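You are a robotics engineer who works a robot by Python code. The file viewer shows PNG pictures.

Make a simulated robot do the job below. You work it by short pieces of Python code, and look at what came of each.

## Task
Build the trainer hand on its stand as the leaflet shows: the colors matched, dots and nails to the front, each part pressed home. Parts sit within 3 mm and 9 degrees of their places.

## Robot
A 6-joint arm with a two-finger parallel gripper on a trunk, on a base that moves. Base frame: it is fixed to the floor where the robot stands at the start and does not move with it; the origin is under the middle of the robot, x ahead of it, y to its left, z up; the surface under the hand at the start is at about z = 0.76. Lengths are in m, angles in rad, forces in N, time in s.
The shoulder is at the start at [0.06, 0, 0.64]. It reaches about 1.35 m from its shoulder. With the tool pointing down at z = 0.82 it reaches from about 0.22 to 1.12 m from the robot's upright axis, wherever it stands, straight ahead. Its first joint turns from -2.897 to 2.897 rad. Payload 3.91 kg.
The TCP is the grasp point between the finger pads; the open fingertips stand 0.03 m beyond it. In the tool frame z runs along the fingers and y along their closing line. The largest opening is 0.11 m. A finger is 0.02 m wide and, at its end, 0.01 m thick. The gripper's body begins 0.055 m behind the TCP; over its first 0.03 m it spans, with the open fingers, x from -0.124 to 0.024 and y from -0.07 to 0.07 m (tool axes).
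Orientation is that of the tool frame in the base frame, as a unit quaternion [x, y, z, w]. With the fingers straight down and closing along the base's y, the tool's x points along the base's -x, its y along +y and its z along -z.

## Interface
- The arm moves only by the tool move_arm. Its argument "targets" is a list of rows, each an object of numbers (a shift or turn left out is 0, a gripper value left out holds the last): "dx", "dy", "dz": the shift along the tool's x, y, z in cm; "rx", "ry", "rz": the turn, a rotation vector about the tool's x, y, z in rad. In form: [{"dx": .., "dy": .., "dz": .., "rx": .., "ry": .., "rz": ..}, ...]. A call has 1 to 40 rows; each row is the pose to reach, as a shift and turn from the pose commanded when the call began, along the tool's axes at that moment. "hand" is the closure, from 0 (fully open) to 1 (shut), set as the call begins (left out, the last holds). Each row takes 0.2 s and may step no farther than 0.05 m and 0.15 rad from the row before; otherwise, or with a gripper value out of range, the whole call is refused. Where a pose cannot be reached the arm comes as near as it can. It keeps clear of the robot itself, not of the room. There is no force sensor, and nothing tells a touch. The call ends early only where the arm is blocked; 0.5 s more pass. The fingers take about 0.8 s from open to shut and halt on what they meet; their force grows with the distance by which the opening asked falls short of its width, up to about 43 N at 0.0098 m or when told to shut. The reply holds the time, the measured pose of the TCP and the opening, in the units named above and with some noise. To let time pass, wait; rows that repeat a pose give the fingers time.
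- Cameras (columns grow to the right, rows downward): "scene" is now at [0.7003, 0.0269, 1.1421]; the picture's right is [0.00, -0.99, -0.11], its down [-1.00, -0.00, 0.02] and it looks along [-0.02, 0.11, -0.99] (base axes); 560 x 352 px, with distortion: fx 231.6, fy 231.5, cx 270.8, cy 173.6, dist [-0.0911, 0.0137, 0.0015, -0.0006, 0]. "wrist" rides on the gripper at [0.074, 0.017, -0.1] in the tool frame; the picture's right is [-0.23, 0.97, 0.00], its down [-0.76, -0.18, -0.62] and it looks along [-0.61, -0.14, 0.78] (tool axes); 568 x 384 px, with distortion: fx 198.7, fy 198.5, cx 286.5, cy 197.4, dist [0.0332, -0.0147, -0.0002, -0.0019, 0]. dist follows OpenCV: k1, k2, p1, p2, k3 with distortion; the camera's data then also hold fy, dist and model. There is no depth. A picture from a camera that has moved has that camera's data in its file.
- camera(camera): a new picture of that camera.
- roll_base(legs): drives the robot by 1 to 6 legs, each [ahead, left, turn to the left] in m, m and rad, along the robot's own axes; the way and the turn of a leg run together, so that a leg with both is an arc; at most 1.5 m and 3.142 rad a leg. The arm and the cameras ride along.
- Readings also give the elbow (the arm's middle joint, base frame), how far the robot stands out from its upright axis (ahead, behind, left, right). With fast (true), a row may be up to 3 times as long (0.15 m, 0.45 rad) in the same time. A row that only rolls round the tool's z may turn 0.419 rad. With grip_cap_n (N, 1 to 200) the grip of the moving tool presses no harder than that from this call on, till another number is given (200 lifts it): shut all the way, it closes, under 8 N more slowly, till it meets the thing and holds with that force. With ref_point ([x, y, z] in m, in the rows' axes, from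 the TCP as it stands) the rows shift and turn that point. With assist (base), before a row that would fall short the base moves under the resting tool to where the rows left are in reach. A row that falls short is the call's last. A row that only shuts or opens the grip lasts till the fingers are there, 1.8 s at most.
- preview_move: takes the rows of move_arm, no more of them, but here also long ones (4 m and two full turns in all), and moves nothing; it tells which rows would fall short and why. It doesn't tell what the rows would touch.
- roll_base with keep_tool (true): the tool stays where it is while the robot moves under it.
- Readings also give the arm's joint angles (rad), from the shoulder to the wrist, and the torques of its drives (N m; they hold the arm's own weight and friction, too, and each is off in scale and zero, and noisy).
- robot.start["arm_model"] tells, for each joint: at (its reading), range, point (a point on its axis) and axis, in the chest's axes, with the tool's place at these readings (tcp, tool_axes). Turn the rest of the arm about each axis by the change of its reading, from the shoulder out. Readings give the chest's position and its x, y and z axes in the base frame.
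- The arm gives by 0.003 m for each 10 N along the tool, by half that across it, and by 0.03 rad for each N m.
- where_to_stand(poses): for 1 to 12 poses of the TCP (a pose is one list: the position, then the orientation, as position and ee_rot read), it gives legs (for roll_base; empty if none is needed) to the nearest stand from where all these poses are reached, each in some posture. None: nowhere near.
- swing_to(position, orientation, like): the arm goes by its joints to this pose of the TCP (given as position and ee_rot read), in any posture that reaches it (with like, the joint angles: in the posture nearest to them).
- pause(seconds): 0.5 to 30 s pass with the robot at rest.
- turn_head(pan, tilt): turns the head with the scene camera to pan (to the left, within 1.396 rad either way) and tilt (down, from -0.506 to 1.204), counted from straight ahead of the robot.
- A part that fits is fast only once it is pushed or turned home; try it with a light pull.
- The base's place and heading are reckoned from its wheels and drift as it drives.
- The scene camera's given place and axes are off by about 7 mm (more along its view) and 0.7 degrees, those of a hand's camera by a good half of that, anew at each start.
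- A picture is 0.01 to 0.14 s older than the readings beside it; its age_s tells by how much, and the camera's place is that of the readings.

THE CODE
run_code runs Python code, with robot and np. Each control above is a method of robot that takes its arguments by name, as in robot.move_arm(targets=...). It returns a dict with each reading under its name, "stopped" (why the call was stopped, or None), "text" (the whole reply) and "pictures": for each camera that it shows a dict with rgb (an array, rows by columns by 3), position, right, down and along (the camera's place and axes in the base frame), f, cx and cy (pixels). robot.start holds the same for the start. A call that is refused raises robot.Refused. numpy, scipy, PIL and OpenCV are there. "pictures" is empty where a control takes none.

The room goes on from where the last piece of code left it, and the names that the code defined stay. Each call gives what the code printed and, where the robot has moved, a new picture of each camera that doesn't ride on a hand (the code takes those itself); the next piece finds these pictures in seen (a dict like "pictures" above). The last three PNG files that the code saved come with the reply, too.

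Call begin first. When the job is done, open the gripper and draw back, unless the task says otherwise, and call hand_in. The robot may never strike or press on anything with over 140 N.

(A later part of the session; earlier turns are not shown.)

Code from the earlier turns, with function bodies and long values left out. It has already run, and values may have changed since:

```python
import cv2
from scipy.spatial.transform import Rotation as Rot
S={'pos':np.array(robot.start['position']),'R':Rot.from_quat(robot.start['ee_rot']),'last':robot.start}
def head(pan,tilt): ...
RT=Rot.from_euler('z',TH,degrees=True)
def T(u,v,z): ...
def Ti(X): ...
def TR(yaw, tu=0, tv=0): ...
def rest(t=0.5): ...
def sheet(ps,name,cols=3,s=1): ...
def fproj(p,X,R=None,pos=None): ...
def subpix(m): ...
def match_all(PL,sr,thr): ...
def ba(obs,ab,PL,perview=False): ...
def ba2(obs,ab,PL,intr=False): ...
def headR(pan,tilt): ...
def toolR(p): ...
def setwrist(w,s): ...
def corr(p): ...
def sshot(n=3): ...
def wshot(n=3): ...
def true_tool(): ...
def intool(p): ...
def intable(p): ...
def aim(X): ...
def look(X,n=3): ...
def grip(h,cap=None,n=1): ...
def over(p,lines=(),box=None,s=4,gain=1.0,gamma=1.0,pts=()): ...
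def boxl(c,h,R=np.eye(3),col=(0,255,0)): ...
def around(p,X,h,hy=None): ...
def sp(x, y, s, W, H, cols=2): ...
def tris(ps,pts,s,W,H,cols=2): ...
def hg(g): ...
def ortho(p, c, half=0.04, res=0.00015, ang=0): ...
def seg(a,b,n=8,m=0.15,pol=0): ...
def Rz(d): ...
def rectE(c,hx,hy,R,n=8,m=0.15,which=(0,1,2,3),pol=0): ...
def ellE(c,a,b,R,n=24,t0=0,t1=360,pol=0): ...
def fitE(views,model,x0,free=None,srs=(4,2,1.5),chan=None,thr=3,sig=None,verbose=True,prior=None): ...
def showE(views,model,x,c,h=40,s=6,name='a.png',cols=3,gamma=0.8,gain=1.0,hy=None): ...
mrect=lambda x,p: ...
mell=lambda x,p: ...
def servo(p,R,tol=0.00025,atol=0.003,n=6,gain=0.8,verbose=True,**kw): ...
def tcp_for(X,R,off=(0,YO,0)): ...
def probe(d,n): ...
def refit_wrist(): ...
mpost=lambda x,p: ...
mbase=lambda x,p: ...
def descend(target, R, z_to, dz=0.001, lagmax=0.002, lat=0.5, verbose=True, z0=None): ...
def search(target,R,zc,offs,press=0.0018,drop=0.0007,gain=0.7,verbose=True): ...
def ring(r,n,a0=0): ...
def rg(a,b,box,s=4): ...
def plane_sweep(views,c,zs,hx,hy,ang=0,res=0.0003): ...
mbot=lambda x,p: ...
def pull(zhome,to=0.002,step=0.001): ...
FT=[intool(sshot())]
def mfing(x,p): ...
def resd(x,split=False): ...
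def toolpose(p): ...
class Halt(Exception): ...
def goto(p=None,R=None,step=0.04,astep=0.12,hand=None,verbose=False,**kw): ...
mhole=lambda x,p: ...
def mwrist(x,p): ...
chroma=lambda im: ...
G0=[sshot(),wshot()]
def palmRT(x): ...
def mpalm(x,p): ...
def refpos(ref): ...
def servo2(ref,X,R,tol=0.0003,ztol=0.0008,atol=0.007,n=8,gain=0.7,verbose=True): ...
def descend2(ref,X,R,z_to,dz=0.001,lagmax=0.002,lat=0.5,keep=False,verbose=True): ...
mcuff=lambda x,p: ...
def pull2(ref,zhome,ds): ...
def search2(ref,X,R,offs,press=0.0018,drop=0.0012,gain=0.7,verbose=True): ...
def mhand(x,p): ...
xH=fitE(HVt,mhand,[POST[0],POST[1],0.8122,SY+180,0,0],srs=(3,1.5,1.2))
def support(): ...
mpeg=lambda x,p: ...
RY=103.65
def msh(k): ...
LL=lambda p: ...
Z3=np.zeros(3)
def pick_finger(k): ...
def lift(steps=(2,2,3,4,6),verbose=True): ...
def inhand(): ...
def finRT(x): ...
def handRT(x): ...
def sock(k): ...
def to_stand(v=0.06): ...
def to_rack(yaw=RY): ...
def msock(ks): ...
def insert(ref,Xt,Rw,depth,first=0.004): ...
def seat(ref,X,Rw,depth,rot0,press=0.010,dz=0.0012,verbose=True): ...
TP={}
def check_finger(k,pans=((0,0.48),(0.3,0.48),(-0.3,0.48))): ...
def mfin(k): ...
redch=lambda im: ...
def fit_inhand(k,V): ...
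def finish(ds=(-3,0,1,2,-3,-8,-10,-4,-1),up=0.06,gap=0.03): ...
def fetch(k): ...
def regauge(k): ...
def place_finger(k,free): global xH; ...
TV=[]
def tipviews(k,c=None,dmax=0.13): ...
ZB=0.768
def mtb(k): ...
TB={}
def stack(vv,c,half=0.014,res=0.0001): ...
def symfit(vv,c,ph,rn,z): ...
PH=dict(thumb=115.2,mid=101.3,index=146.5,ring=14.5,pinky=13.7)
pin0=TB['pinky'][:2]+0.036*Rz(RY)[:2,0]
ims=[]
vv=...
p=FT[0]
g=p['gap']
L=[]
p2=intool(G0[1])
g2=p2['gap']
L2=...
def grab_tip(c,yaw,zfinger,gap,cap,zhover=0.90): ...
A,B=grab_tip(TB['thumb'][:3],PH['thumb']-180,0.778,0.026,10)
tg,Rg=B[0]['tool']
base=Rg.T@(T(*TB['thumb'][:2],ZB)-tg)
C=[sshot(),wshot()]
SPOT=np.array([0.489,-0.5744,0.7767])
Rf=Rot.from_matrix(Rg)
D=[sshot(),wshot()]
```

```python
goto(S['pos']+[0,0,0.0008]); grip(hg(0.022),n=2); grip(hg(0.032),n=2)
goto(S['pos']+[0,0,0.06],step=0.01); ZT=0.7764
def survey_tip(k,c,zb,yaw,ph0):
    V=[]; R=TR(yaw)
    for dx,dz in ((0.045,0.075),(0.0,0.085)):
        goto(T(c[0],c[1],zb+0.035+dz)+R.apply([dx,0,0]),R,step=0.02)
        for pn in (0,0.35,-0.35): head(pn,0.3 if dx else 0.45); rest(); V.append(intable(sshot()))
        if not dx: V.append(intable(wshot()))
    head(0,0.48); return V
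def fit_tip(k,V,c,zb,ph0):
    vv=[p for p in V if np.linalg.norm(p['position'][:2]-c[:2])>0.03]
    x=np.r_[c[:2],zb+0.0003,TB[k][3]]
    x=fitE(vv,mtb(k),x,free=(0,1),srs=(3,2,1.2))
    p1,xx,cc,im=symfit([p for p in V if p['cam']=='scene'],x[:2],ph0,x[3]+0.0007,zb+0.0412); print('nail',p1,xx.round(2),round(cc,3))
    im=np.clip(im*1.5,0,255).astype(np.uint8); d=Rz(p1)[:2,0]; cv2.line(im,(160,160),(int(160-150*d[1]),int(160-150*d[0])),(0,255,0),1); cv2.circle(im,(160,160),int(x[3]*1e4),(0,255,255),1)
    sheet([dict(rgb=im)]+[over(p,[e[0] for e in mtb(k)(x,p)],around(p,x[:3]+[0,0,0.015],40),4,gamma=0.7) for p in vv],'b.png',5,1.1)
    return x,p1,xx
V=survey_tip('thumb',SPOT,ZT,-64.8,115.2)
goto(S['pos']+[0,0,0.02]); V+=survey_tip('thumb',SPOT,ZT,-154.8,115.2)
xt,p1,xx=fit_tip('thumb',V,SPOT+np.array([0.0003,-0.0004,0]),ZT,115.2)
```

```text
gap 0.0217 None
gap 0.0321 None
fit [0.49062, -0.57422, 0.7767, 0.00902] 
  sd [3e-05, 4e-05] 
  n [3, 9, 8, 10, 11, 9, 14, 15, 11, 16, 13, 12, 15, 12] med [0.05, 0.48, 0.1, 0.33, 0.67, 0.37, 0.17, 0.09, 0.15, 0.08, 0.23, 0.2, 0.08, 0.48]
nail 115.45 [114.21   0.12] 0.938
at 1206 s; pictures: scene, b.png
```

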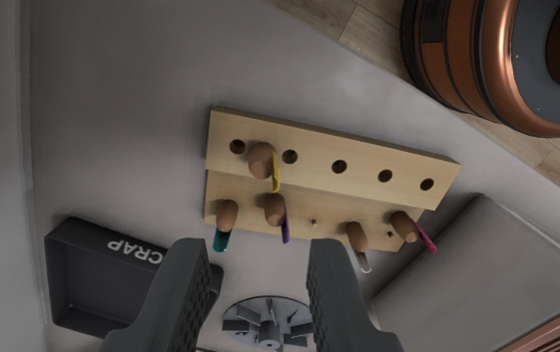

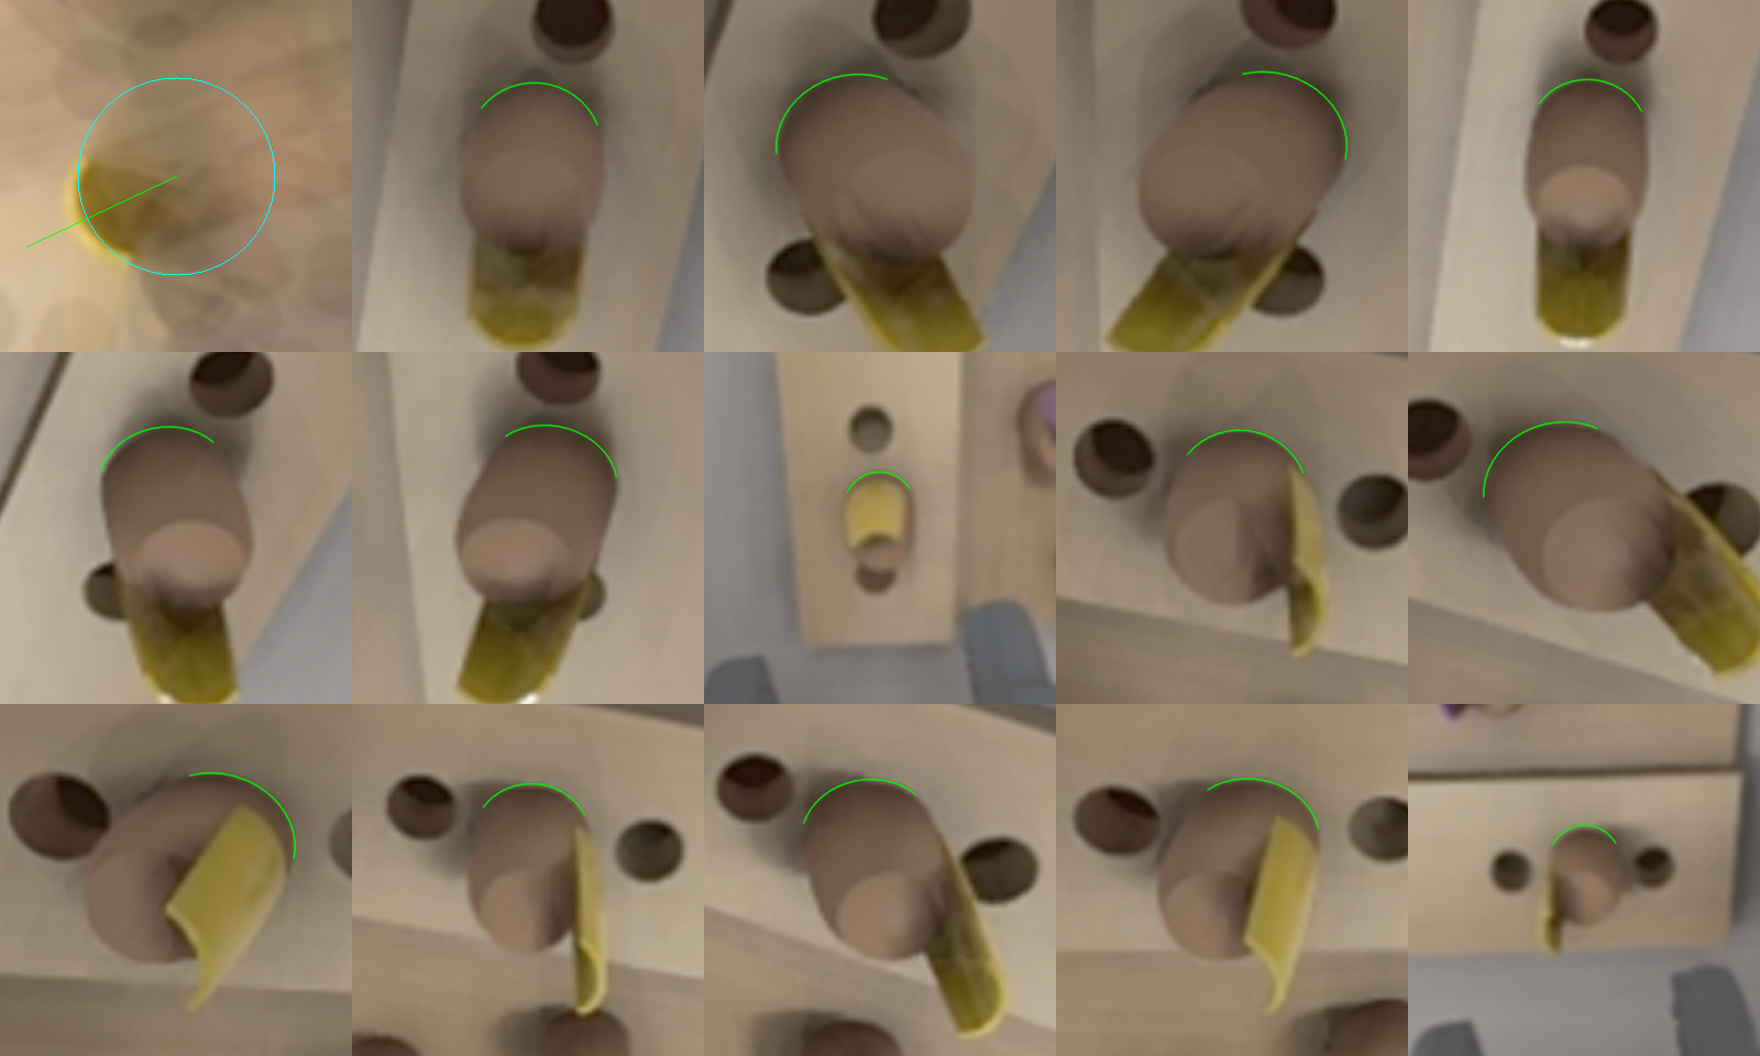

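```python
TT={}
def pick_tip(k,c,ph,zb,hf,gap,yaw,cap=30):
    n=Rz(ph)[:,0]; cc=np.r_[c[:2]+0.0004*n[:2],zb]
    A,B=grab_tip(cc,yaw,zb+hf,gap,cap)
    tg,Rg=A[0]['tool']
    TT[k]=dict(base=Rg.T@(T(c[0],c[1],zb)-tg),R=Rg.T@RT.as_matrix()@Rz(ph+90),A=A,B=B)   # part axes: x along the row, y to the nail's back... z up
    print('base',TT[k]['base'],'R',Rot.from_matrix(TT[k]['R']).as_rotvec())
pick_tip('thumb',xt,115.3,ZT,0.006,0.028,115.3+90-360)
```

```text
servo err [ 0.21 -0.15  0.5 ] [-3.1 -0.2 -1.8] 3
  servo err [-0.01 -0.19  0.21] [-3.1 -0.3 -1.8] 1
gap 0.0175 None
dtq [ 0.12 -0.19 -0.02 -0.19 -0.01  0.1  -0.05]
base [-0.0001  0.0007  0.0358] R [-0.0029  3.1405 -0.0045]
at 1216 s; pictures: scene, a.png
```

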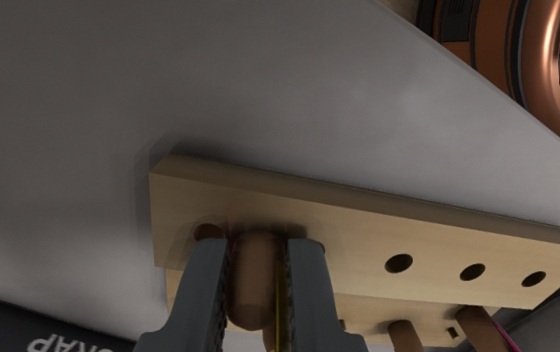

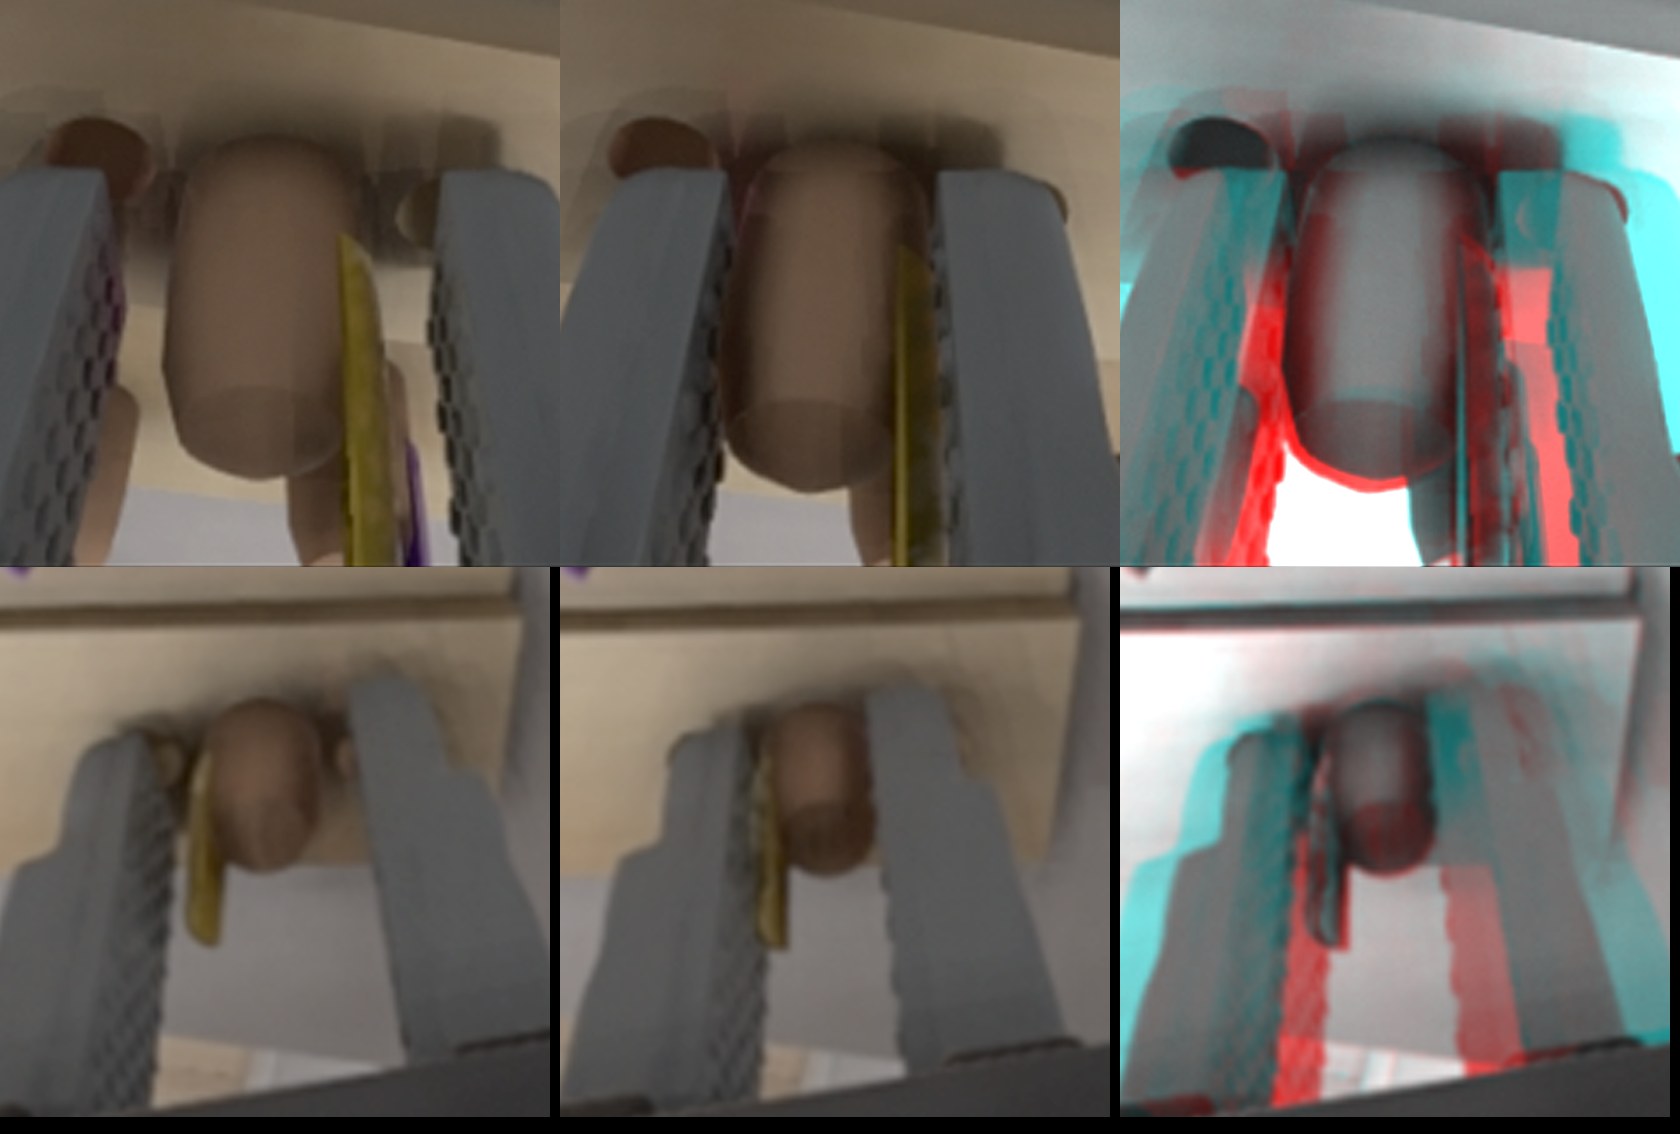

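```python
lift((2,3,4,6))
goto(S['pos']+[0,0,0.06],step=0.015)
V=inhand(); head(0,0.48)
print(S['last']['finger_gap'])
b=TT['thumb']['base']
def circ(c,r,R=np.eye(3),n=40): 
    t=np.linspace(0,2*np.pi,n); return np.array(c)+np.c_[r*np.cos(t),r*np.sin(t),0*t]@R.T
sheet([over(p,[circ(b,0.009)],around(p,b-[0,0,0.015],55),4,gamma=0.7) for p in V],'a.png',3)
TT['thumb']['V']=V
```

```text
[ 0.1 -0.   2.6] lag 0.6 [-0.   0.  -0.3]
[-0.4  0.8  5.1] lag 0.1 [-0.2  0.4 -0.3]
[-1.2  1.1  9.6] lag 0.6 [-0.5  0.1  0. ]
[-0.7  0.1 15.3] lag 0.3 [ 0.2  0.6 -0.5]
0.0174
at 1228 s; pictures: scene, a.png
```

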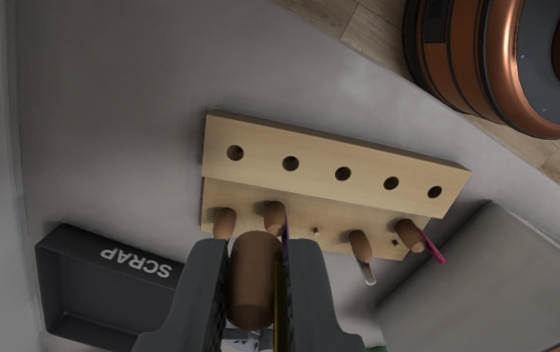

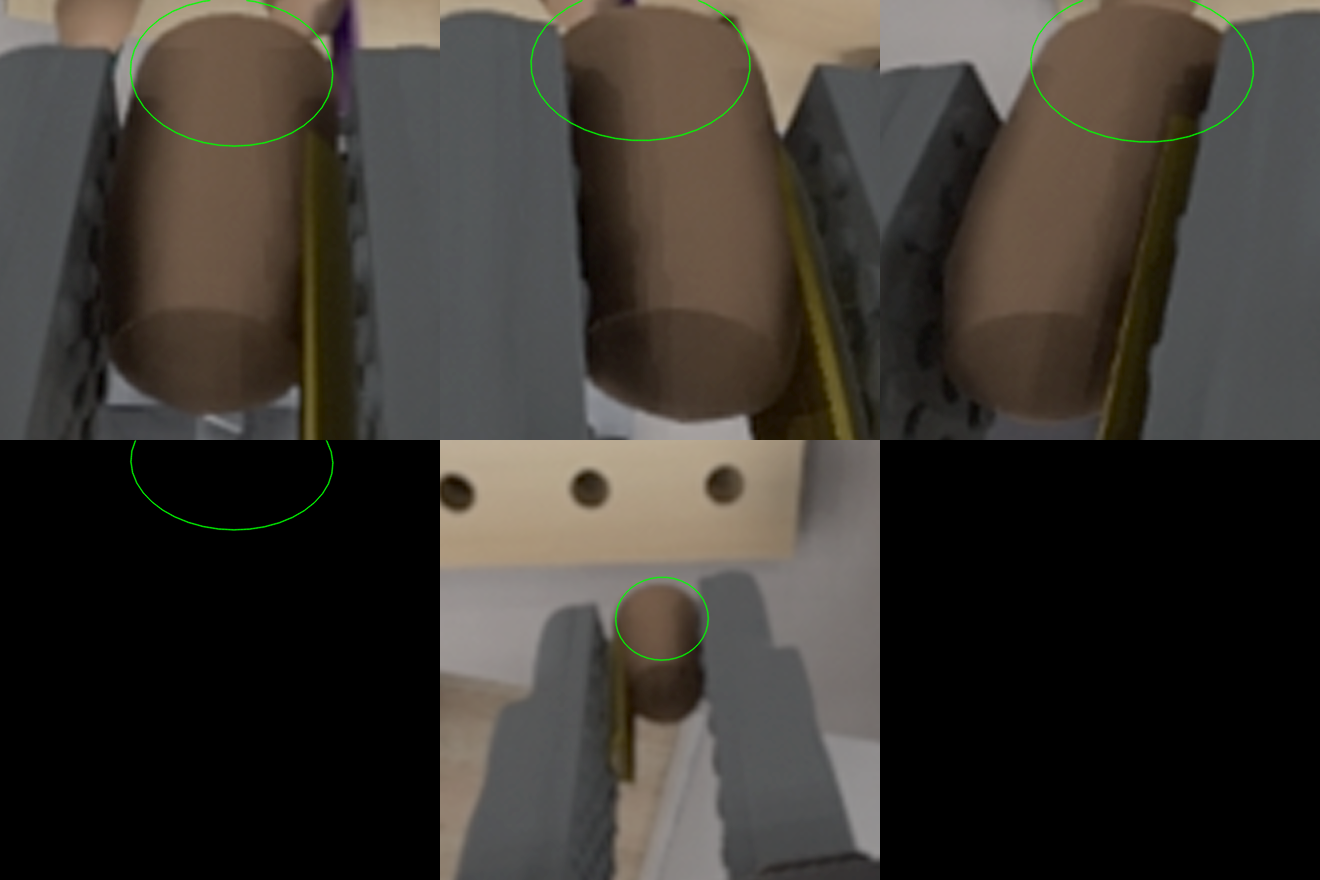

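```python
def tipax(x):  # tool frame: axis from base to top
    a=np.array([x[4],x[5],-1.0]); return a/np.linalg.norm(a)
def mtip(x,p):
    # x: base xyz, r, slope x, slope y, h, rtop, top offset along y
    a=tipax(x); e1=np.cross([0,1,0],a); e1/=np.linalg.norm(e1); e2=np.cross(a,e1); R=np.c_[e1,e2,a]
    v=R.T@(p['position']-x[:3]); az=np.degrees(np.arctan2(v[1],v[0]))
    E=ellE(x[:3],x[3],x[3],R,16,az-55,az+55)
    c=x[:3]+a*x[6]+e2*x[8]
    E+=ellE(c,x[7],x[7],R,12,az-55,az+55)+ellE(c,x[7],x[7],R,12,az+180-50,az+180+50)
    return E
A=[intool(p) for p in TT['thumb']['A']]; B=[intool(p) for p in TT['thumb']['B']]
x0=np.r_[b,0.009,0,0,0.026,0.0065,0]
showE(A+B+[V[0],V[4]],mtip,x0,b-[0,0,0.015],60,3.5,cols=3)
print([p['position'].round(4) for p in V])
```

```text
[array([-0.0612, -0.0039, -0.0246]), array([-0.0612,  0.0219, -0.0269]), array([-0.0612, -0.0301, -0.0289]), array([-0.0859, -0.0043, -0.0222]), array([ 0.0737,  0.0163, -0.1031])]
at 1228 s; pictures: a.png
```

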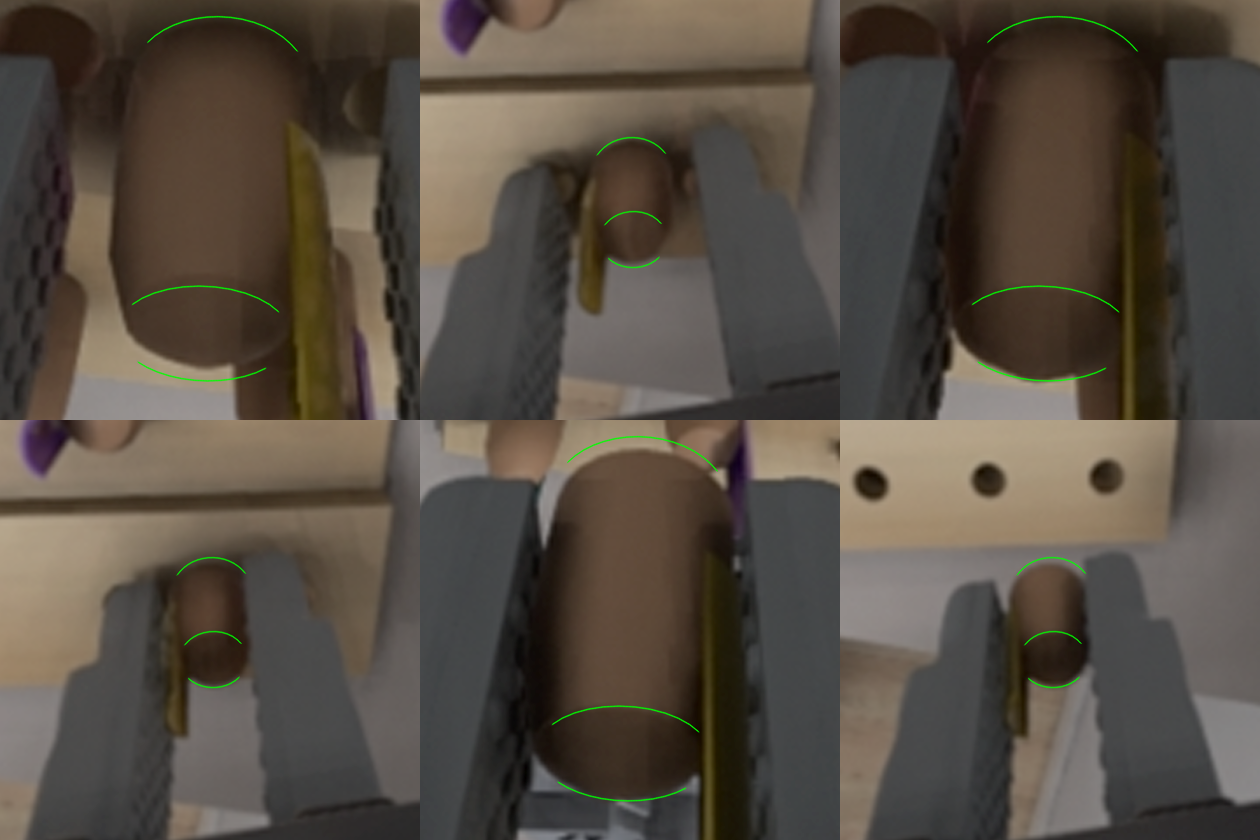

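```python
VV=[V[0],V[1],V[2],V[4]]
x=np.r_[0,0.0005,0.0345,0.0084,0,0,0.0248,0.0065,0]
x=fitE(VV,mtip,x,free=(0,1,2,3,4,5,6,7),srs=(4,2,1.5),thr=1.5)
showE(VV,mtip,x,b-[0,0,0.015],62,4,cols=2)
xa=x.copy(); xa[:3]=b; xa[4:6]=[0,0]
xa=fitE(A,mtip,xa,free=(0,1,2,4,5),srs=(3,2,1.5),thr=1.0)
xb=fitE(B,mtip,x,free=(0,1,2,4,5),srs=(3,2,1.5),thr=1.0)
showE(A,mtip,xa,b-[0,0,0.015],62,4,cols=2,name='b.png',gamma=0.6)
xt=x.copy()
```

```text
fit [-0.00032, -4e-05, 0.03407, 0.00876, 0.00352, 0.04516, 0.02427, 0.00629, 0.0] 
  sd [7e-05, 7e-05, 0.0002, 0.00013, 0.00321, 0.00345, 0.00019, 4e-05] 
  n [39, 36, 32, 37] med [0.15, 0.11, 0.13, 0.08]
fit [-0.00016, 0.00063, 0.03511, 0.00876, -0.00044, -0.007, 0.02427, 0.00629, 0.0] 
  sd [9e-05, 0.00014, 4e-05, 0.00358, 0.00607] 
  n [36, 34] med [0.36, 0.13]
fit [-0.00017, 0.00023, 0.03412, 0.00876, 0.00086, 0.03435, 0.02427, 0.00629, 0.0] 
  sd [8e-05, 0.00013, 4e-05, 0.00367, 0.00572] 
  n [37, 31] med [0.2, 0.09]
at 1228 s; pictures: a.png, b.png
```

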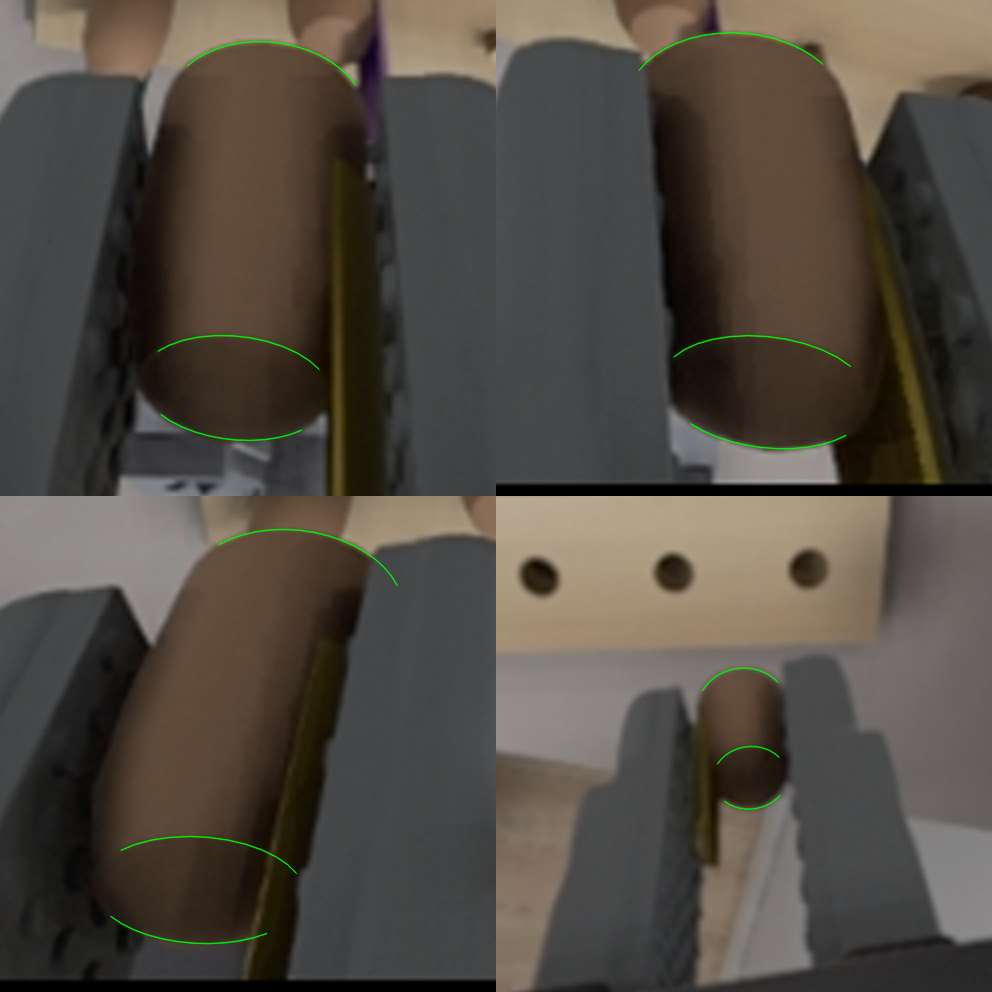

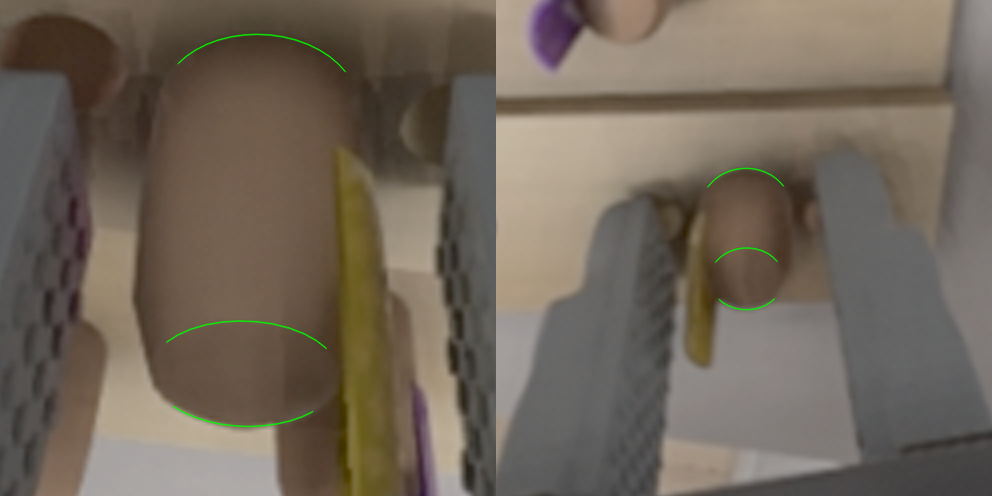

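```python
def tipjob(k,x,sl0=(0,0),flip=False):
    a=np.array([x[4]-sl0[0],x[5]-sl0[1],-1.0]); a/=np.linalg.norm(a)
    e1=np.array([1.0,0,0]); e1-=a*(a@e1); e1/=np.linalg.norm(e1); P=np.c_[e1,np.cross(a,e1),a]
    Rw=Rot.from_matrix(RT.as_matrix()@Rz(xH[3])@P.T)
    X=T(*TP[k][:3])
    return np.array(x[:3]),X,Rw
def curyaw():
    xx=Ti(S['R'].apply([1,0,0])); return np.degrees(np.arctan2(-xx[1],-xx[0]))
def to_stand2(v,neg):
    head(0,0.48); p=Ti(S['pos']); goto(T(p[0],p[1],1.02))
    goto(T(0.62,-0.32,1.11),TR(-98.5 if neg else 5)); goto(T(0.84,0.0,1.11),TR(xH[3]-180)); goto(T(0.925,v,1.10))
ref,X,Rw=tipjob('thumb',xt,(0,-0.002))
print(ref,Ti(X),(TR(xH[3]-180).inv()*Rw).as_rotvec(),curyaw())
to_stand2(0.119,True)
goto(R=Rw); rest()
t1,R1=true_tool(); Vh=[intable(sshot()),intable(wshot())]
head(-1.0,0); rest(); t2,R2=true_tool(); print((t2-t1)*1000,(R2*R1.inv()).as_rotvec()*1000)
w=wshot(); s=sshot()
sheet([over(Vh[0],(),None,1.3),over(Vh[1],(),None,1.3),over(s,(),None,1.3),over(w,(),None,1.3)],'a.png',2)
print(S['last']['text'])
```

```text
[-0.0003 -0.      0.0341] [0.9321 0.1192 0.903 ] [-0.0471  0.0035  0.0001] -154.7
[-0.2876 -0.0356 -0.0117] [ 0.5016  0.7964 -0.1388]
clock: 1240.4
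position: [0.8468, 0.3929, 1.0986]
ee_rot: [0.65, 0.76, 0.017, 0.014]
finger_gap: 0.0174
joint angles: [-0.466, 0.546, 0.0, 0.759, -0.014, 1.787, 1.878]
joint torques: [1.07, -55.1, -0.81, -20.56, -0.21, -0.09, -0.16]
elbow: [0.3712, 0.1535, 1.1238]
robot x, y, heading: [-0.0022, -0.0032, -0.004]
stands out: [0.903, 0.305, 0.493, 0.305]
chest position: [0.0633, 0.0015, 0.6395]
chest axes: [[1.0, 0.0, -0.0049], [0.0, 1.0, -0.002], [0.0049, 0.002, 1.0]]
head pan, tilt: [-1.0, 0.0]
at 1240 s; pictures: scene, a.png
```

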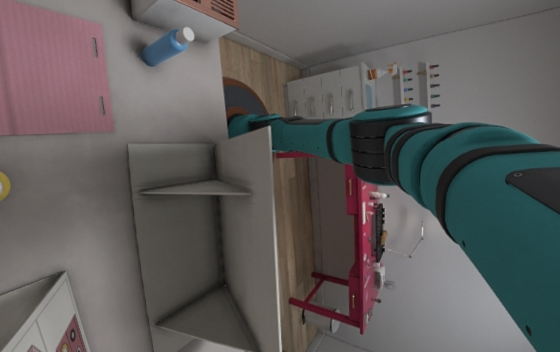

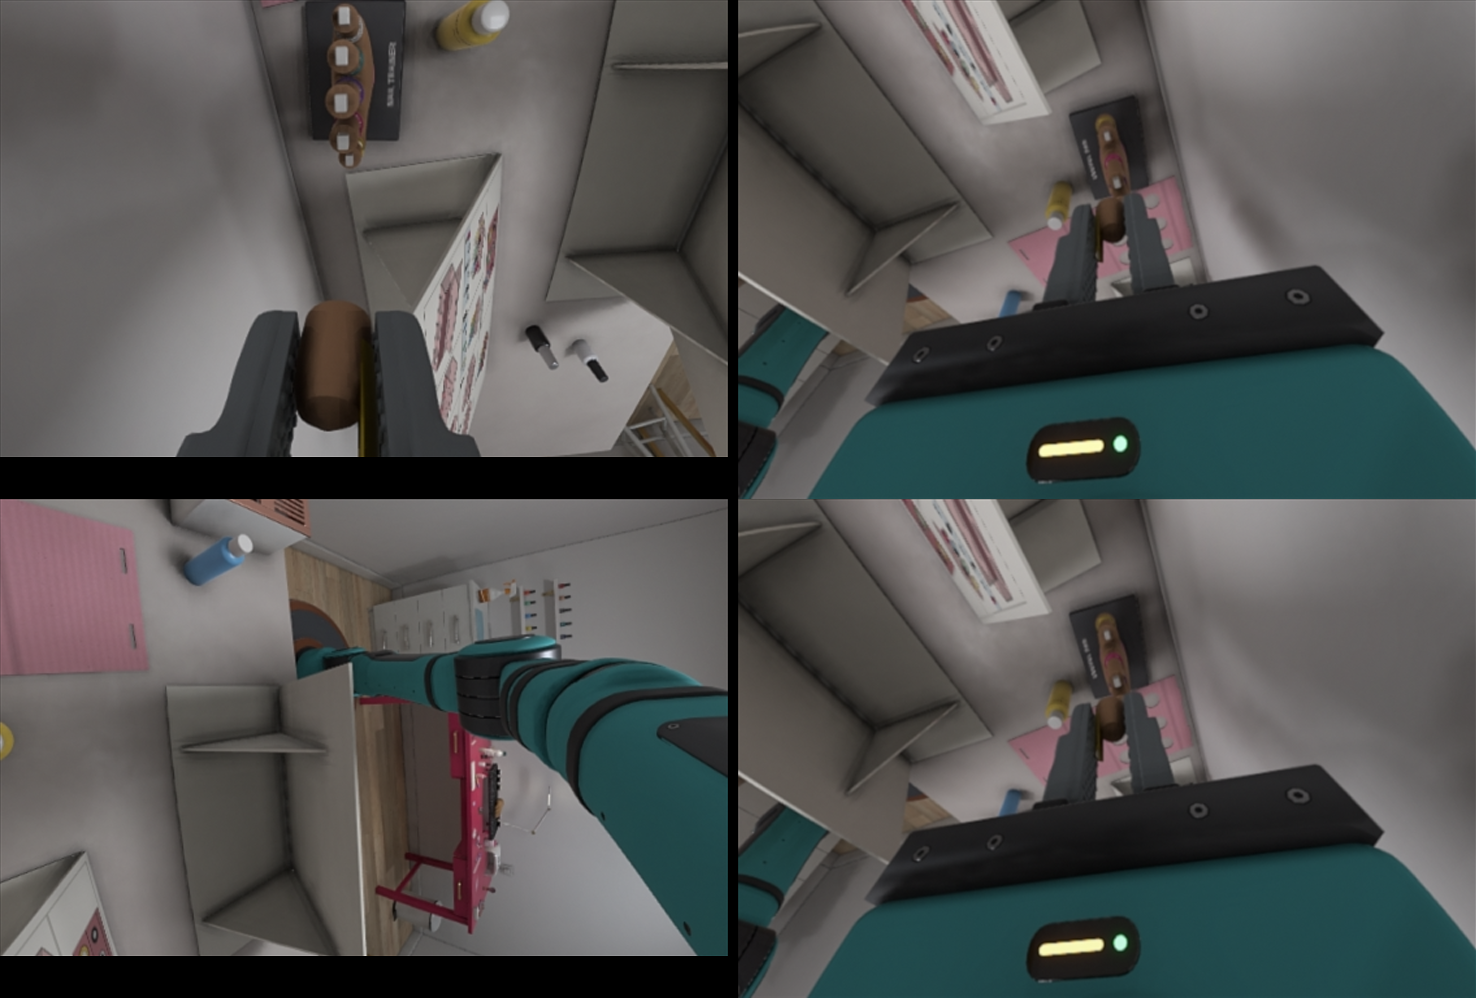

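```python
X=X+T(0.0001,0,0)
servo2(ref,X+[0,0,0.10],Rw,tol=0.001,n=3)
l0=refpos(ref)[0]-S['pos']
for dz in (0.06,0.035,0.02):
    goto(S['pos']+[0,0,X[2]+dz-refpos(ref)[0][2]],step=0.01); rest(); print(dz,((refpos(ref)[0]-S['pos']-l0)*1000).round(1))
servo2(ref,X+[0,0,0.012],Rw,tol=0.0004)
w=wshot(); wt=intable(w)
def tipE(x,p,tool=None):
    t,R=tool or p['tool']; q=intool(p)
    return [(t+e[0]@R.T) for e in mtip(x,q)]
L=[Ti(l) for l in tipE(xt,w)]+[e[0] for e in mpeg(TP['thumb'],wt)]
sheet([over(wt,(),None,1.5),over(wt,L,around(wt,TP['thumb'][:3]+[0,0,0.015],48),6,gamma=0.7)],'a.png',2)
xp=fitE([wt],mpeg,TP['thumb'],free=(0,1),srs=(2,1.5)); print((xp-TP['thumb'])[:3]*1000)
```

```text
servo err [ 0.05 -0.93  0.26] [ 2.4 -1.5  2. ] 2
0.06 [ 0.3 -1.3  1.5]
0.035 [-0.2 -1.   1.6]
0.02 [ 0.1 -1.3  2. ]
  servo err [-0.29  0.01  0.55] [ 2.3 -1.4  2. ] 1
fit [0.93325, 0.1186, 0.903, 80.75967, 0.0039, 0.0027] 
  sd [0.00026, 0.00015] 
  n [9] med [0.17]
[ 1.186  -0.5729  0.    ]
at 1249 s; pictures: scene, a.png
```

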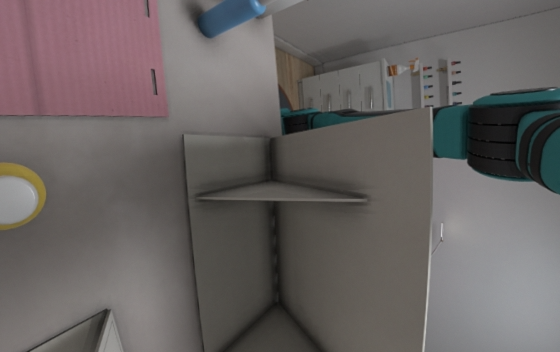

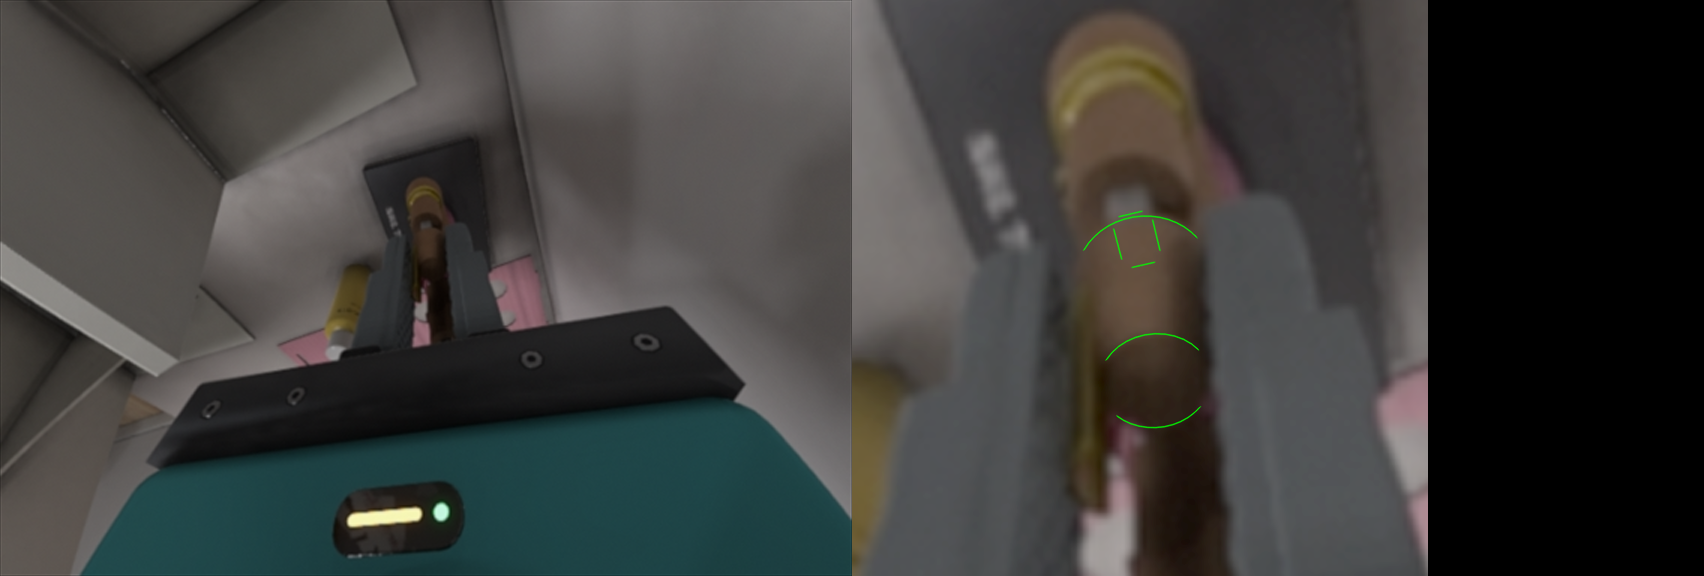

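```python
def pegwire(k):
    x=TP[k]; R=Rz(x[3]); c=[x[:3]+R@np.array([a*x[4],b*x[5],0]) for a,b in((1,-1),(1,1),(-1,1),(-1,-1),(1,-1))]
    c=np.array(c); d=c-[0,0,0.009]
    return [c,d]+[np.array([c[i],d[i]]) for i in range(4)]
sheet([over(wt,(),around(wt,TP['thumb'][:3]-[0,0,0.005],20),14,gamma=0.7),over(wt,pegwire('thumb')+[circ(TP['thumb'][:3]-[0,0,0.009],0.009)],around(wt,TP['thumb'][:3]-[0,0,0.005],20),14,gamma=0.7)],'a.png',2)
servo2(ref,X+[0,0,0.002],Rw,tol=0.0003,n=10)
t,Rt=refpos(ref); rot0=Ti((Rt*Rw.inv()).as_rotvec())*1000; print(rot0)
S['job']=(ref,X,Rw,rot0)
print(descend2(ref,X,Rw,X[2]-0.004,lagmax=0.002))
```

```text
servo err [-0.13  0.17  0.25] [ 2.3 -1.4  2. ] 9
[-2.3388  1.4215 -2.0284]
dz 1.6 lag 0.8 xy [ 0.23 -0.2 ] rot [-2.3  1.4 -2. ] dtq [ 0.5  0.1  0.5 -0.  -0. ] 0.0175
dz -0.1 lag 0.2 xy [-0.17  0.03] rot [-3.4  3.5 -2.2] dtq [ 0.   1.8  0.4  0.2 -0.4] 0.0175
dz -0.2 lag 1.0 xy [-0.2   0.02] rot [-2.8  3.4 -2.1] dtq [-1.2  1.3  0.7  0.  -0.4] 0.0175
dz -1.3 lag 0.9 xy [-0.19  0.11] rot [-4.8  2.7 -2.5] dtq [-2.1  1.9  1.2  0.4 -0.5] 0.0175
dz -1.4 lag 1.8 xy [-0.24  0.01] rot [-5.   2.7 -2.3] dtq [-0.7  3.3  0.7  0.4 -0.6] 0.0175
dz -2.1 lag 2.1 xy [-0.23  0.03] rot [-4.8  2.6 -2.3] dtq [-1.5  5.4  1.6  0.4 -0.6] 0.0175
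lag
at 1261 s; pictures: scene, a.png
```

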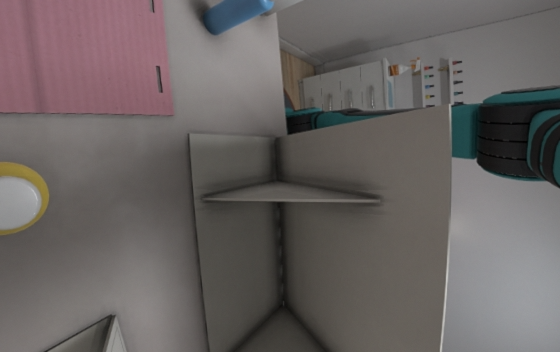

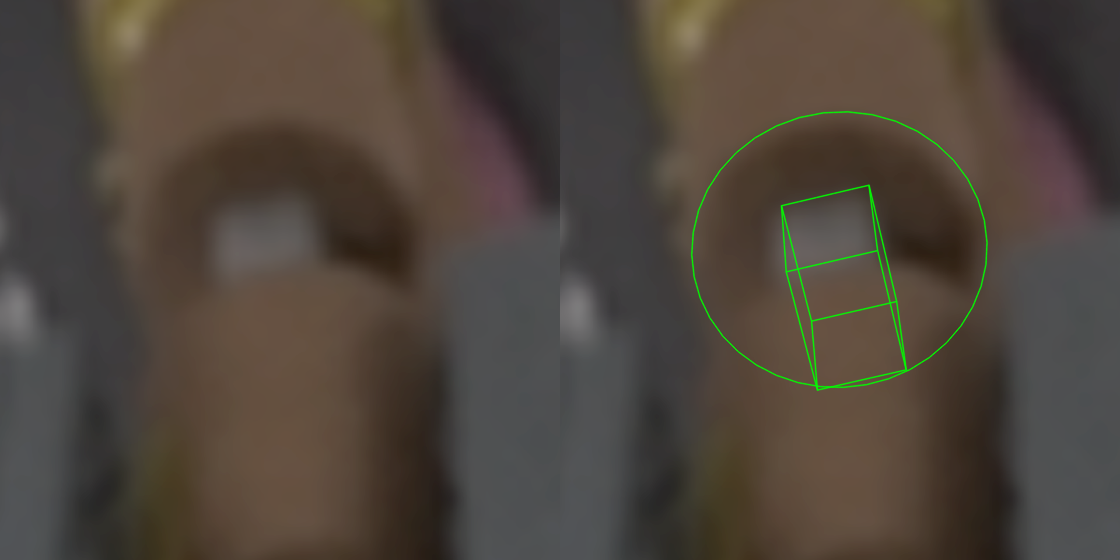

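```python
w2=wshot(); w2t=intable(w2)
xx=fitE([intool(w2)],mtip,xt,free=(1,2,5),srs=(2,1.5),thr=1.0)
L=[Ti(l) for l in tipE(xt,w2)]
sheet([over(w2t,(),around(w2t,TP['thumb'][:3]+[0,0,0.01],36),8,gamma=0.7),over(w2t,L+pegwire('thumb'),around(w2t,TP['thumb'][:3]+[0,0,0.01],36),8,gamma=0.7),rg(w,w2,around(w2t,TP['thumb'][:3]+[0,0,0.01],36),8)],'a.png',3)
print(search2(ref,X,Rw,[(-0.4,-0.3),(-0.5,-0.5),(-0.3,-0.7),(-0.7,-0.3)]))
```

```text
fit [-0.00032, 0.00021, 0.03404, 0.00876, 0.00352, 0.03741, 0.02427, 0.00629, 0.0] 
  sd [0.00027, 0.00013, 0.01342] 
  n [34] med [0.21]
[-0.4 -0.3] dz -2.6 xy [-0.26  0.  ] rot [-4.   4.1 -2. ] dtq [ 0.   4.4  2.1  0.2 -0.2]
[-0.5 -0.5] dz -2.5 xy [-0.27 -0.01] rot [-3.   1.7 -1.8] dtq [ 0.   3.5  2.4  0.1 -0.4]
[-0.3 -0.7] dz -2.5 xy [-0.28 -0.07] rot [-2.7  1.5 -1.8] dtq [-0.1  3.3  2.3  0.1 -0.3]
[-0.7 -0.3] dz -2.6 xy [-0.28 -0.05] rot [-2.5  1.5 -1.8] dtq [ 0.3  2.6  1.1  0.1 -0.2]
no
at 1262 s; pictures: scene, a.png
```

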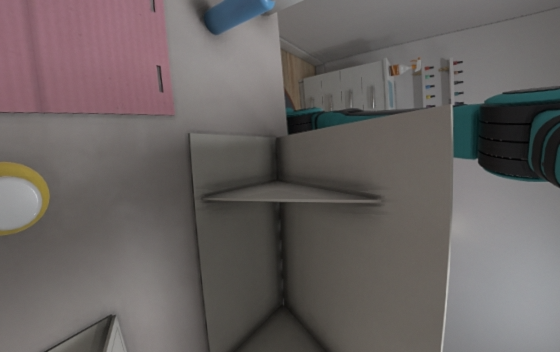

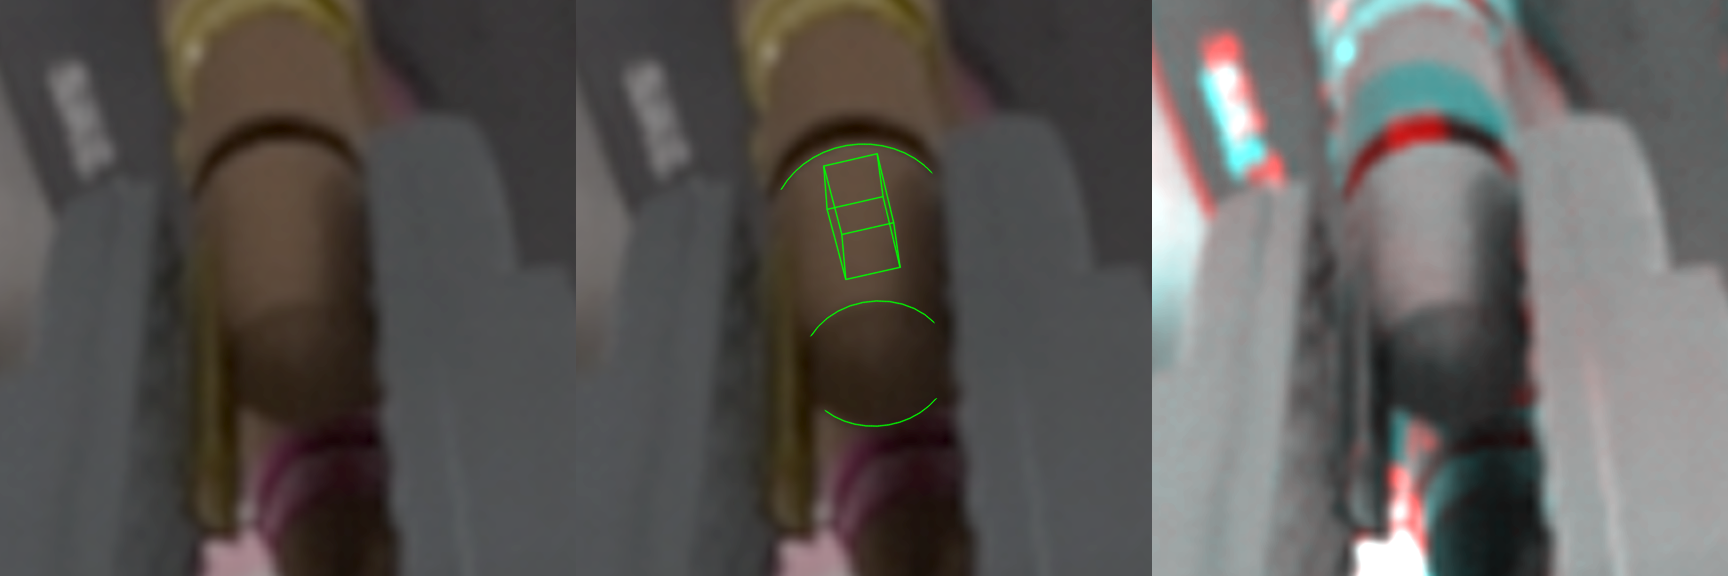

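```python
S['zh']=seat(ref,X,Rw,0.009,rot0)
w3=wshot(); w3t=intable(w3)
xx=fitE([intool(w3)],mtip,xt,free=(1,2,5),srs=(2,1.5),thr=1.0)
L=[Ti(l) for l in tipE(xt,w3)]
bx=around(w3t,TP['thumb'][:3]+[0,0,0.005],36)
sheet([over(w3t,(),bx,8,gamma=0.7),over(w3t,L+pegwire('thumb'),bx,8,gamma=0.7),rg(w,w3,bx,8)],'a.png',3)
```

```text
dz -2.5 lag 2.6 xy [-0.29 -0.09] rot [ 0.4 -0.   0.2] dtq [ 0.6  3.   2.3 -0.  -0.1] 0.0175
dz -2.6 lag 3.7 xy [-0.31 -0.12] rot [ 0.7 -1.   0.2] dtq [ 0.4  4.2  3.3 -0.  -0. ] 0.0175
dz -4.2 lag 4.1 xy [-0.3  -0.13] rot [ 1.1 -2.4  0.3] dtq [ 0.6  6.4  4.4 -0.2  0. ] 0.0175
stuck high
fit [-0.00032, 0.00012, 0.03402, 0.00876, 0.00352, 0.04264, 0.02427, 0.00629, 0.0] 
  sd [0.00027, 0.00013, 0.01377] 
  n [31] med [0.18]
at 1263 s; pictures: scene, a.png
```

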